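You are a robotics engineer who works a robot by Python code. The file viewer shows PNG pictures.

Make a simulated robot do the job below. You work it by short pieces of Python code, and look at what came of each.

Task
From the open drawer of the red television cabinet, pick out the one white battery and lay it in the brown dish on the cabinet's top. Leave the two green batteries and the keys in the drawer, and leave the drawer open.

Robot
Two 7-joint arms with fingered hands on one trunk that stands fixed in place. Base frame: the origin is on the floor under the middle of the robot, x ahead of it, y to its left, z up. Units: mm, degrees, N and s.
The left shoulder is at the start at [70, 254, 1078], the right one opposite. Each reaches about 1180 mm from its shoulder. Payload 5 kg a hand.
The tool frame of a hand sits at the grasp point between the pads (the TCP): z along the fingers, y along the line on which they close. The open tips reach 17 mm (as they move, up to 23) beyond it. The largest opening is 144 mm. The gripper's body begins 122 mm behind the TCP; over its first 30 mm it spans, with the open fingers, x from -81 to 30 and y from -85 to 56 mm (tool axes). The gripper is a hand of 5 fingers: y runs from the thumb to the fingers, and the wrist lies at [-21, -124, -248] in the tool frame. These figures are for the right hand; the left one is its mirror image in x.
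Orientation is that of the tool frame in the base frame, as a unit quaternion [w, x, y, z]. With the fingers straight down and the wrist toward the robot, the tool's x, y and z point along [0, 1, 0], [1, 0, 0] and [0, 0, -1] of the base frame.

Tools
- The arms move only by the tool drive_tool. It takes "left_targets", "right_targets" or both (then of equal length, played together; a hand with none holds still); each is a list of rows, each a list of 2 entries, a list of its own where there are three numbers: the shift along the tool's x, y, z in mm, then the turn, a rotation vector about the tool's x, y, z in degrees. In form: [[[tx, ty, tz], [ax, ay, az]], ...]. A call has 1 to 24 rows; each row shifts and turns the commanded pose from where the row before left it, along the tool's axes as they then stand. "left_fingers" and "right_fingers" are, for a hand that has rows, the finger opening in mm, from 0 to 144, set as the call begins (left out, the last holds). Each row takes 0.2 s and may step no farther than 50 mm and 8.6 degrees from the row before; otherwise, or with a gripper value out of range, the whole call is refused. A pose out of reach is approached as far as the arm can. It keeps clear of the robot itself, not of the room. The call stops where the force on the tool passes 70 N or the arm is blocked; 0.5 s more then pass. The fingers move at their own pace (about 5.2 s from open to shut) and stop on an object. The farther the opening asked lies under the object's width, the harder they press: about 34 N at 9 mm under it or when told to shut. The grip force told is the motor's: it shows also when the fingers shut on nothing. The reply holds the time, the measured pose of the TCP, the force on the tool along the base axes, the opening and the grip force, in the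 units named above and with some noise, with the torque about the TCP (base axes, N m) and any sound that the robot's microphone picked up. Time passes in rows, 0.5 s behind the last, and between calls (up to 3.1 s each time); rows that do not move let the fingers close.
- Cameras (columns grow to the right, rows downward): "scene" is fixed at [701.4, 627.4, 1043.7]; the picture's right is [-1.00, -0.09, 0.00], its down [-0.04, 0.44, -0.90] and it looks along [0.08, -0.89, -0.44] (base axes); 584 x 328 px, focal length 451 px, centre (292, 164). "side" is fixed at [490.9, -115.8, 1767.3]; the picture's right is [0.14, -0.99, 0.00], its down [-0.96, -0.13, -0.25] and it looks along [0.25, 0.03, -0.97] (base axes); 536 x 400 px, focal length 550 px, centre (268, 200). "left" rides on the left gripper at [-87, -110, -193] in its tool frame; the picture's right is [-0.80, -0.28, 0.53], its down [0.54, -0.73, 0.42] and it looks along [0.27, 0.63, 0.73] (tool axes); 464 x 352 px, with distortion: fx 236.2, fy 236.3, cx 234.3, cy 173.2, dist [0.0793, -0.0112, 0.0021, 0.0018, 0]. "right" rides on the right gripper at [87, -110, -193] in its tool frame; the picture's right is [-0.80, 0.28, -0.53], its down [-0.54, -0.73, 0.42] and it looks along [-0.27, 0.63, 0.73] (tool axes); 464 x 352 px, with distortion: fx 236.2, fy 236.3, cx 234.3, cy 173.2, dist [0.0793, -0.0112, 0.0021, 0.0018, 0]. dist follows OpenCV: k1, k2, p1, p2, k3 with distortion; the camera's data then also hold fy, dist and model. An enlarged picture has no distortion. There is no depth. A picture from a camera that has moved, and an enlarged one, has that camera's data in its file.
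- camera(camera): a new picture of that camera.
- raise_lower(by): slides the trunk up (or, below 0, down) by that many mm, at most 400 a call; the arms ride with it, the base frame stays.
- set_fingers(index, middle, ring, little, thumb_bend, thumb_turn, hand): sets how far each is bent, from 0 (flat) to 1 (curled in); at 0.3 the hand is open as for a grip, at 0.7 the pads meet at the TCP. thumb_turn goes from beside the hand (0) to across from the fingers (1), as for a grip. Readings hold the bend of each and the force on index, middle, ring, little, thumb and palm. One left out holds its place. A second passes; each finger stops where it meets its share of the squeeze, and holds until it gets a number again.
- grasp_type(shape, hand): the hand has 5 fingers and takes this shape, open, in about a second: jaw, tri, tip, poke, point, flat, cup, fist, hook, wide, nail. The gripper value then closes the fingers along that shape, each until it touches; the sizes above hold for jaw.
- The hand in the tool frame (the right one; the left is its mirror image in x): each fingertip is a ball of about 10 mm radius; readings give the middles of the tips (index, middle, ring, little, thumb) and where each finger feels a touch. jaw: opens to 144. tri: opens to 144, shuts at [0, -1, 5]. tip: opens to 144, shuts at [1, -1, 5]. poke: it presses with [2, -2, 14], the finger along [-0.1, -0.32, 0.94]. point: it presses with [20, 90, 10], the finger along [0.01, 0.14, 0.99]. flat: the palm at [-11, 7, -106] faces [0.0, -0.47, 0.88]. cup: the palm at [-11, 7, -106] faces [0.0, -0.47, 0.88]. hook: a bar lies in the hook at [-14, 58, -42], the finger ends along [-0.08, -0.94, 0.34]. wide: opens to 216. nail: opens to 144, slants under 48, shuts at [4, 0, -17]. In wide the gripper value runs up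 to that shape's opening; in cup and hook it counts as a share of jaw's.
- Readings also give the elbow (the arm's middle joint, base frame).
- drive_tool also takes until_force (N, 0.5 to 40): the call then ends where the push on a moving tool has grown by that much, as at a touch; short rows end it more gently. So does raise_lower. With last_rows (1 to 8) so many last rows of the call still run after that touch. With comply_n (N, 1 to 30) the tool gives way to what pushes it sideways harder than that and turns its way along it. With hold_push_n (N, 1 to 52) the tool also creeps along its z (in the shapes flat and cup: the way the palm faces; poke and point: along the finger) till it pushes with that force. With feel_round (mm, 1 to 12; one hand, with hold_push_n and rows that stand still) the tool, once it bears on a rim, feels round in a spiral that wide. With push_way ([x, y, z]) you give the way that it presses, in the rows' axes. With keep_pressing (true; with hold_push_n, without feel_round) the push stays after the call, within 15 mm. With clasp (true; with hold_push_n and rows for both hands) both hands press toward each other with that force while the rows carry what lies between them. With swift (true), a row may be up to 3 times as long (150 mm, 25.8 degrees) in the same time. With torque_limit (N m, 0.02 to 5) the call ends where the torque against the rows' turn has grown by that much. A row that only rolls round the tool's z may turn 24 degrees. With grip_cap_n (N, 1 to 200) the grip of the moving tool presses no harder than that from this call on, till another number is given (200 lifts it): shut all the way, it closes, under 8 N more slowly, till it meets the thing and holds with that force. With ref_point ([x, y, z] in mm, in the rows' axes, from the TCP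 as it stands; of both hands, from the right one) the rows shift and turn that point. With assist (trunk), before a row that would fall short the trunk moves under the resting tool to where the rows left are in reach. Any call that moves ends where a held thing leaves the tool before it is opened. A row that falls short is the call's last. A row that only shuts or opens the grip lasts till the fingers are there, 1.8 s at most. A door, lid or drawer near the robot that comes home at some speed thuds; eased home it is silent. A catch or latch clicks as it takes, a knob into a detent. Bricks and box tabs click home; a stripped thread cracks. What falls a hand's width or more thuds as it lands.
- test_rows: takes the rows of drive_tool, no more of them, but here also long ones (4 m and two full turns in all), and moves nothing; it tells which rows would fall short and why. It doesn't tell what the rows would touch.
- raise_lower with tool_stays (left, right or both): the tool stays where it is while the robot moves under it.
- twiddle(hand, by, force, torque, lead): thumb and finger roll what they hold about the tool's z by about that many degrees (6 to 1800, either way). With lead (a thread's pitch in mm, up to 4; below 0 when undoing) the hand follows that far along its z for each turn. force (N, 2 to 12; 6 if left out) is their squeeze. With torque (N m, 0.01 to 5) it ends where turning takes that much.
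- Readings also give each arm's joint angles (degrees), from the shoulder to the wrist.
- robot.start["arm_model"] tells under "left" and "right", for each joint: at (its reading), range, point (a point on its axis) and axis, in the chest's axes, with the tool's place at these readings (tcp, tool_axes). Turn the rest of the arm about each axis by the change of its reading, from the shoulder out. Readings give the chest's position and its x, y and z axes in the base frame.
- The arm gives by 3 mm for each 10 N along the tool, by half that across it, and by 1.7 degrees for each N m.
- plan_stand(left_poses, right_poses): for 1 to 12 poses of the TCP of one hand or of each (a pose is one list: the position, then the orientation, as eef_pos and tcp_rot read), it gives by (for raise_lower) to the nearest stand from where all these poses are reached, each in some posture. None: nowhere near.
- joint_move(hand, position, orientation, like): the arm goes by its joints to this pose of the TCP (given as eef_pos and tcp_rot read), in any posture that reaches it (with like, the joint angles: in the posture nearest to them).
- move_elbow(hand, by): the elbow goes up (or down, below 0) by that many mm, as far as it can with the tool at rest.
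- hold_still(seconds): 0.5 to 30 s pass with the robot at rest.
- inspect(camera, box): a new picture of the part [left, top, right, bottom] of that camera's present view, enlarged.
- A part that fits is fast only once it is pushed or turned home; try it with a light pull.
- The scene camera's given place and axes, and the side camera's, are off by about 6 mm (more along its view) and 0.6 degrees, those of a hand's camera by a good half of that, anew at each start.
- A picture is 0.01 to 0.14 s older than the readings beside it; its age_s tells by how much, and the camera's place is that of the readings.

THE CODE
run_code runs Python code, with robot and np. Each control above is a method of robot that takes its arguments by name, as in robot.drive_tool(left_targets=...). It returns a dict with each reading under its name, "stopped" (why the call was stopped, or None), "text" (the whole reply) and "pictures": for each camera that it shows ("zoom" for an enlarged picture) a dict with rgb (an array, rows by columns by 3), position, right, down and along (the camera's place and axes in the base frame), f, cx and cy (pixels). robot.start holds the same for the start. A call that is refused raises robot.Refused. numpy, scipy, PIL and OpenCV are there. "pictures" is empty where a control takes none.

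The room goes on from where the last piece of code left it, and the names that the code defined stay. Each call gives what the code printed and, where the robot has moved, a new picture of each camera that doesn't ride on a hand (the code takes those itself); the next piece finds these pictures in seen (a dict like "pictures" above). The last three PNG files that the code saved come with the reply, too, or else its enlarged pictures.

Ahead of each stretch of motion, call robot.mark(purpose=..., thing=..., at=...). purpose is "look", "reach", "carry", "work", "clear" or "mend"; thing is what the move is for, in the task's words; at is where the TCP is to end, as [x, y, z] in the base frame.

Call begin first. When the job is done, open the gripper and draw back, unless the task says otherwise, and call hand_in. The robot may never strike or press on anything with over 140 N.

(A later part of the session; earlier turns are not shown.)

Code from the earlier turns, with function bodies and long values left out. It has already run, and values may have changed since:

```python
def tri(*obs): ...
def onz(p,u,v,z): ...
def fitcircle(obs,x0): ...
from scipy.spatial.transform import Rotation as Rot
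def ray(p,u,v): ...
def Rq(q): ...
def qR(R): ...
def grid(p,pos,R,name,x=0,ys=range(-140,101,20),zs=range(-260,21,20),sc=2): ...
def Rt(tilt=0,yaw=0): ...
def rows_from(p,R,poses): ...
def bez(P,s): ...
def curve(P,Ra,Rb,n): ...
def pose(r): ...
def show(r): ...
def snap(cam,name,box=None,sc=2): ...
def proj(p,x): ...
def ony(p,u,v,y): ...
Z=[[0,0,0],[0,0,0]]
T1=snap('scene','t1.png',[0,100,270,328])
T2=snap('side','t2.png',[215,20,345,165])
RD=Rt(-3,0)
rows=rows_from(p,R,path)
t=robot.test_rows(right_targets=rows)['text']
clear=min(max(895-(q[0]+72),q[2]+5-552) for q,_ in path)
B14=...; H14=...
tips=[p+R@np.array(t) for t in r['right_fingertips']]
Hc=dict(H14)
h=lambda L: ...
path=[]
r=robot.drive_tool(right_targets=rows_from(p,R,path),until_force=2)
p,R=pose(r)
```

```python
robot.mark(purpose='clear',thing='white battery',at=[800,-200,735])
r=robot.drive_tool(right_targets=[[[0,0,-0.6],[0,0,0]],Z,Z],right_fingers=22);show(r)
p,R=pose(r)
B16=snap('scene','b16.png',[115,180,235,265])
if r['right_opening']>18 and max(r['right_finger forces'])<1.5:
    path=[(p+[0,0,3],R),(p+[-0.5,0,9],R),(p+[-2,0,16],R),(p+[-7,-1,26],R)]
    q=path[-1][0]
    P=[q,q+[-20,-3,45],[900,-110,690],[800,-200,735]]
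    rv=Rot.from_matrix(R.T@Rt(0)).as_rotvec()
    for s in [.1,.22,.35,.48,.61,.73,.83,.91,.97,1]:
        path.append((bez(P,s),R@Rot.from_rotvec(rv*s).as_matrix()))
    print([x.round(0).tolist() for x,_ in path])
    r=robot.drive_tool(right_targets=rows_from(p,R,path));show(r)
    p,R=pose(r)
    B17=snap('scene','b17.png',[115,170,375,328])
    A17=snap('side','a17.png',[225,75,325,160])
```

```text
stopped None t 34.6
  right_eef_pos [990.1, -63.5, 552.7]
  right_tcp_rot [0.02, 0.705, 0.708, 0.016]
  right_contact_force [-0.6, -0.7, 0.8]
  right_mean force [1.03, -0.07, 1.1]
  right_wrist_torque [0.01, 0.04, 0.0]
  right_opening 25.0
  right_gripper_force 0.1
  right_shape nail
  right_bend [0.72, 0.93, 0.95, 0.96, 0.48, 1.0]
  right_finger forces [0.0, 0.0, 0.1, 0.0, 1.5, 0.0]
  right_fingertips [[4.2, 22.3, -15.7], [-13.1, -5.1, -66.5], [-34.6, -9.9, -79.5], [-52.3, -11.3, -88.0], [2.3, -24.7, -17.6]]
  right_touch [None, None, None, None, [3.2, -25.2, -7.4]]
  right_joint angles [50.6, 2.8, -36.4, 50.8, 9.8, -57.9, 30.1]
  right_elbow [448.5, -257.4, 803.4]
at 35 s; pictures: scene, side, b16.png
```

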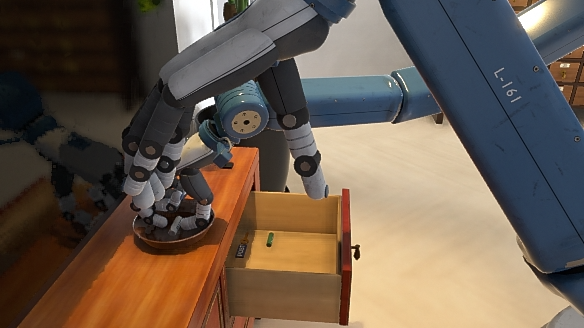

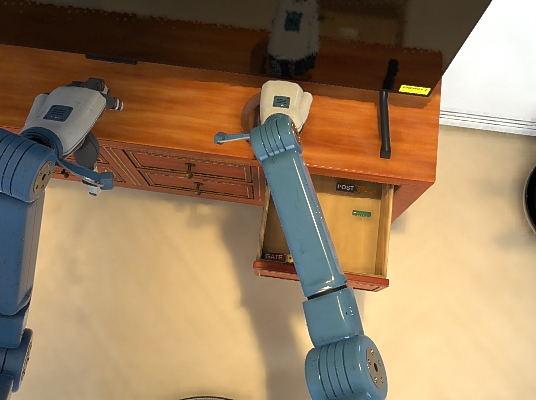

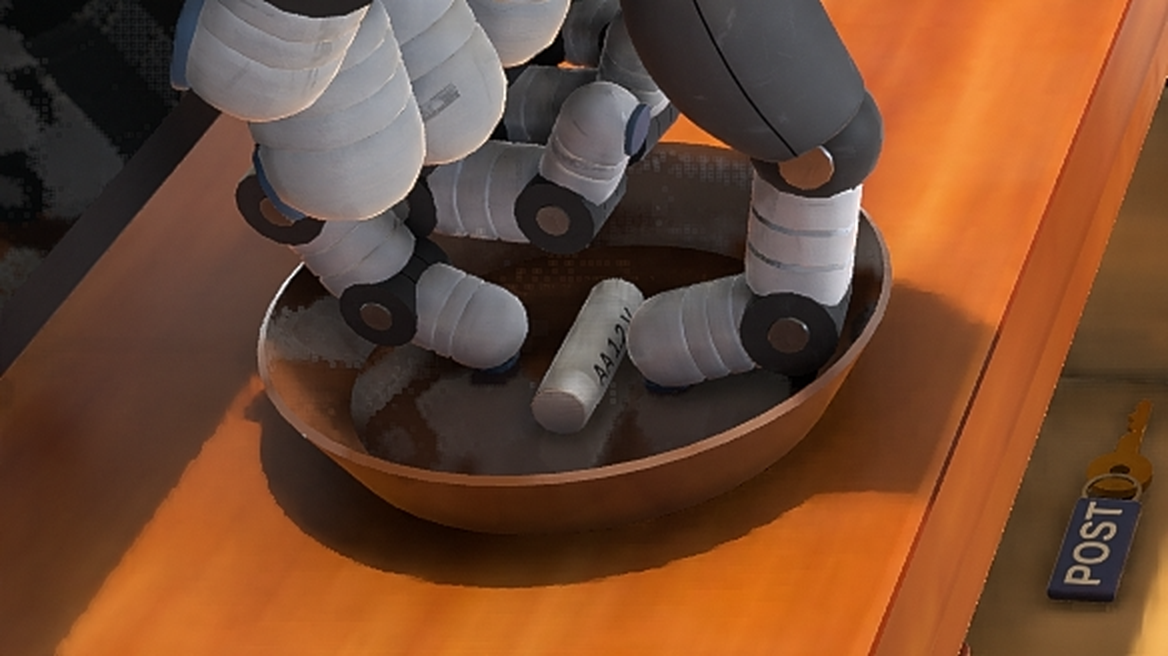

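```python
robot.mark(purpose='clear',thing='white battery',at=[790,-210,735])
path=[(p+[-0.3,0,3],R),(p+[-3,0,9],R),(p+[-7,0,17],R),(p+[-14,-1,29],R)]
q=path[-1][0]
P=[q,q+[-28,-3,45],[890,-115,690],[790,-210,735]]
rv=Rot.from_matrix(R.T@Rt(0)).as_rotvec()
for s in [.11,.24,.37,.50,.62,.73,.83,.91,.97,1]:
    path.append((bez(P,s),R@Rot.from_rotvec(rv*s).as_matrix()))
r=robot.drive_tool(right_targets=rows_from(p,R,path));show(r)
p,R=pose(r)
B17=snap('scene','b17.png',[115,170,375,328])
A17=snap('side','a17.png',[200,70,440,310])
H17=snap('right','h17.png')
```

```text
stopped None t 37.9
  right_eef_pos [787.9, -208.1, 733.6]
  right_tcp_rot [-0.001, 0.71, 0.704, 0.003]
  right_contact_force [-0.1, 0.7, -0.8]
  right_wrist_torque [-0.01, 0.04, -0.02]
  right_opening 24.1
  right_gripper_force 0.0
  right_shape nail
  right_bend [0.72, 0.93, 0.95, 0.96, 0.5, 1.0]
  right_finger forces [0.1, 0.0, 0.0, 0.0, 0.1, 0.0]
  right_fingertips [[4.2, 22.3, -15.7], [-13.1, -5.1, -66.5], [-34.6, -9.9, -79.5], [-52.3, -11.3, -88.0], [2.6, -22.2, -18.7]]
  right_joint angles [38.7, 27.5, -29.0, 106.8, 24.4, -93.3, 33.6]
  right_elbow [358.8, -456.9, 765.1]
at 38 s; pictures: scene, side, b17.png, a17.png, h17.png
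```

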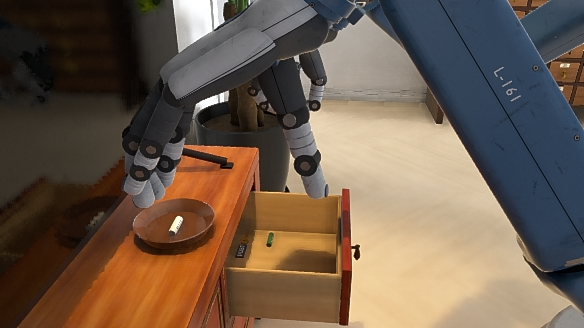

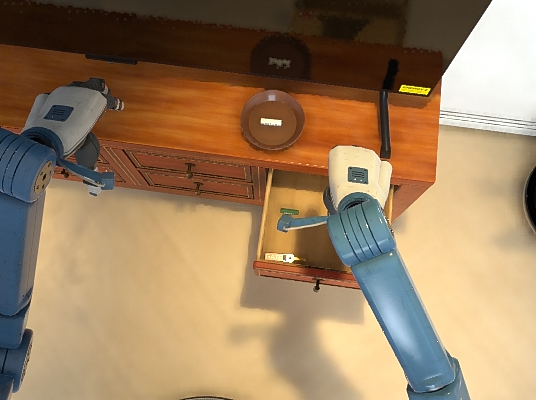

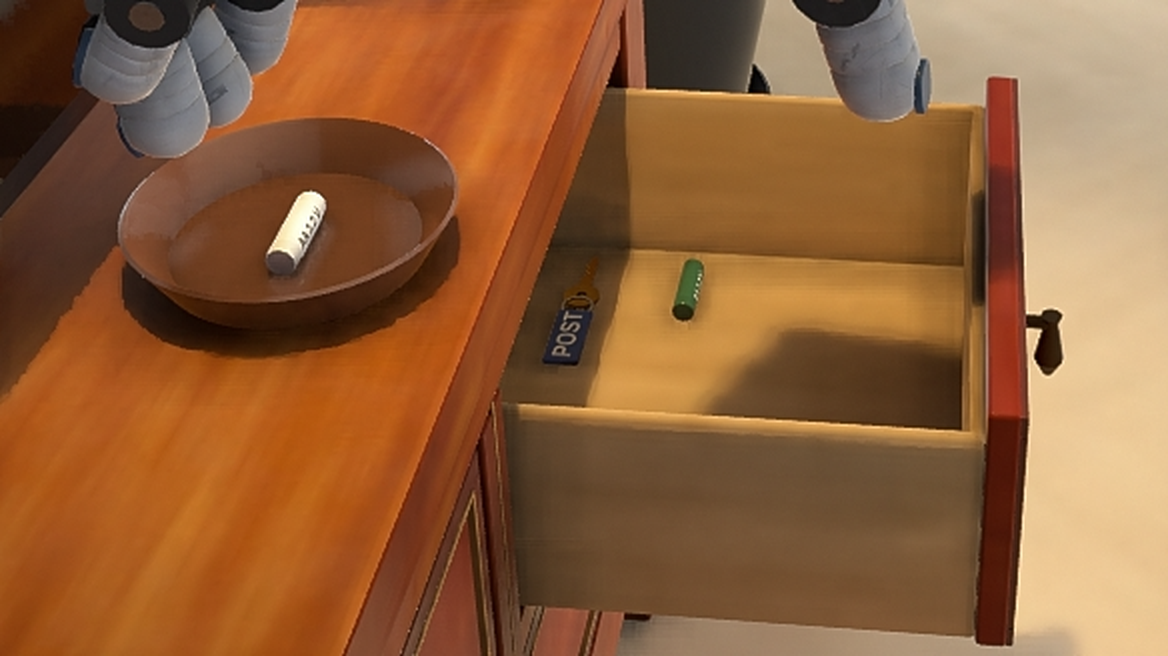

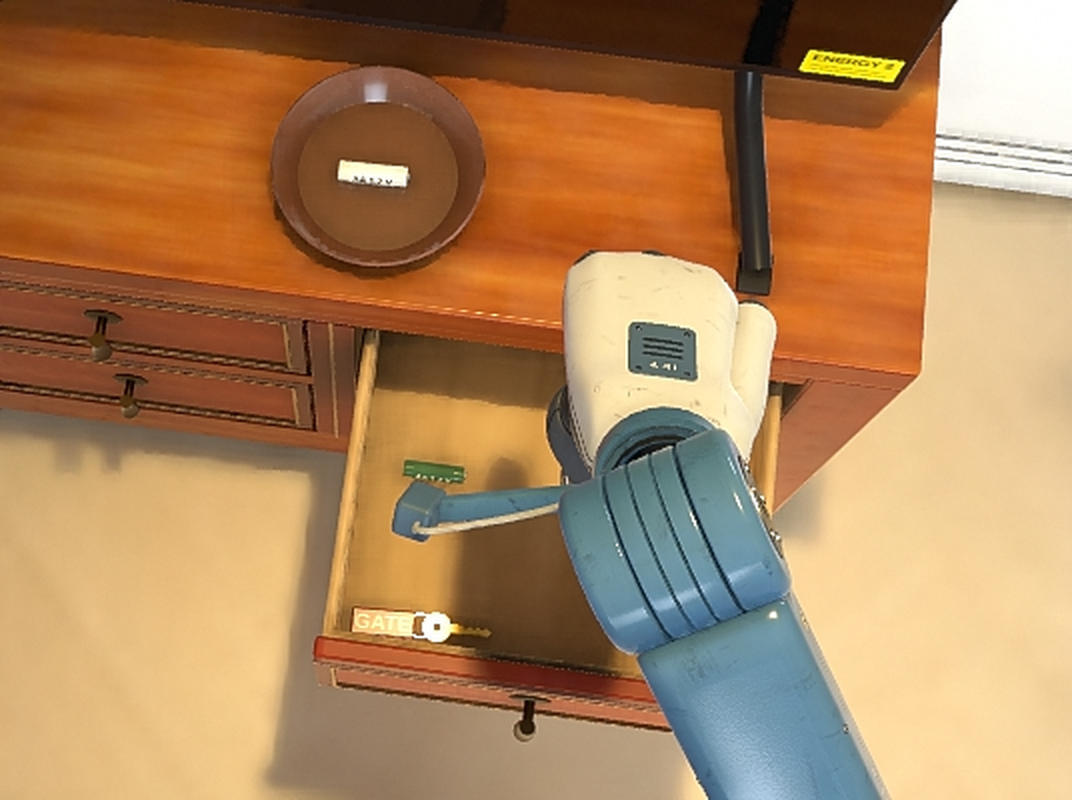

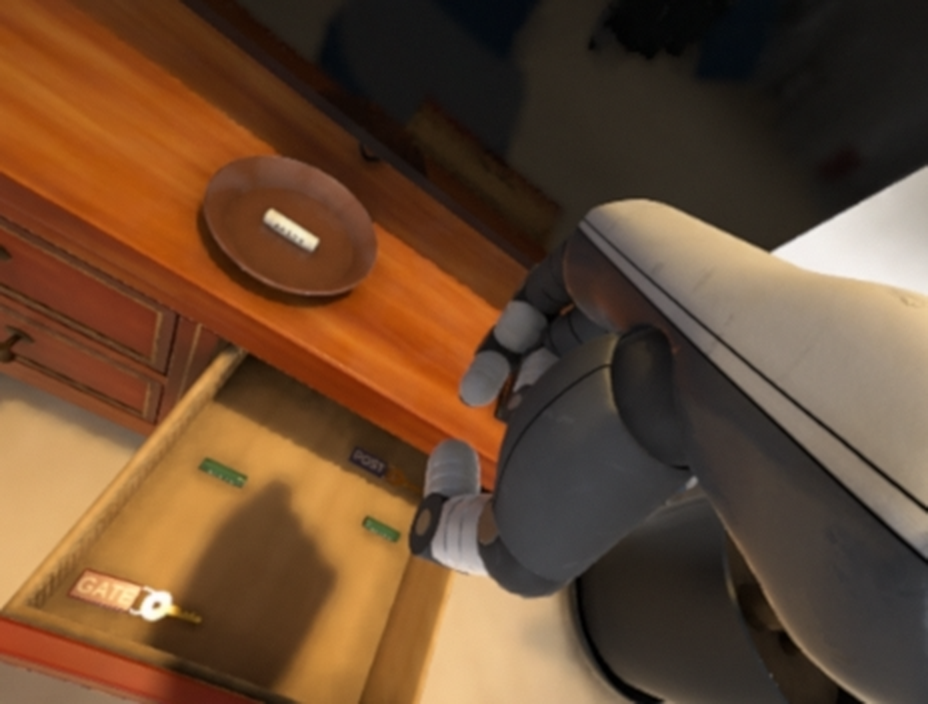

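Request:
hand_in()

```text
Handed in.
```

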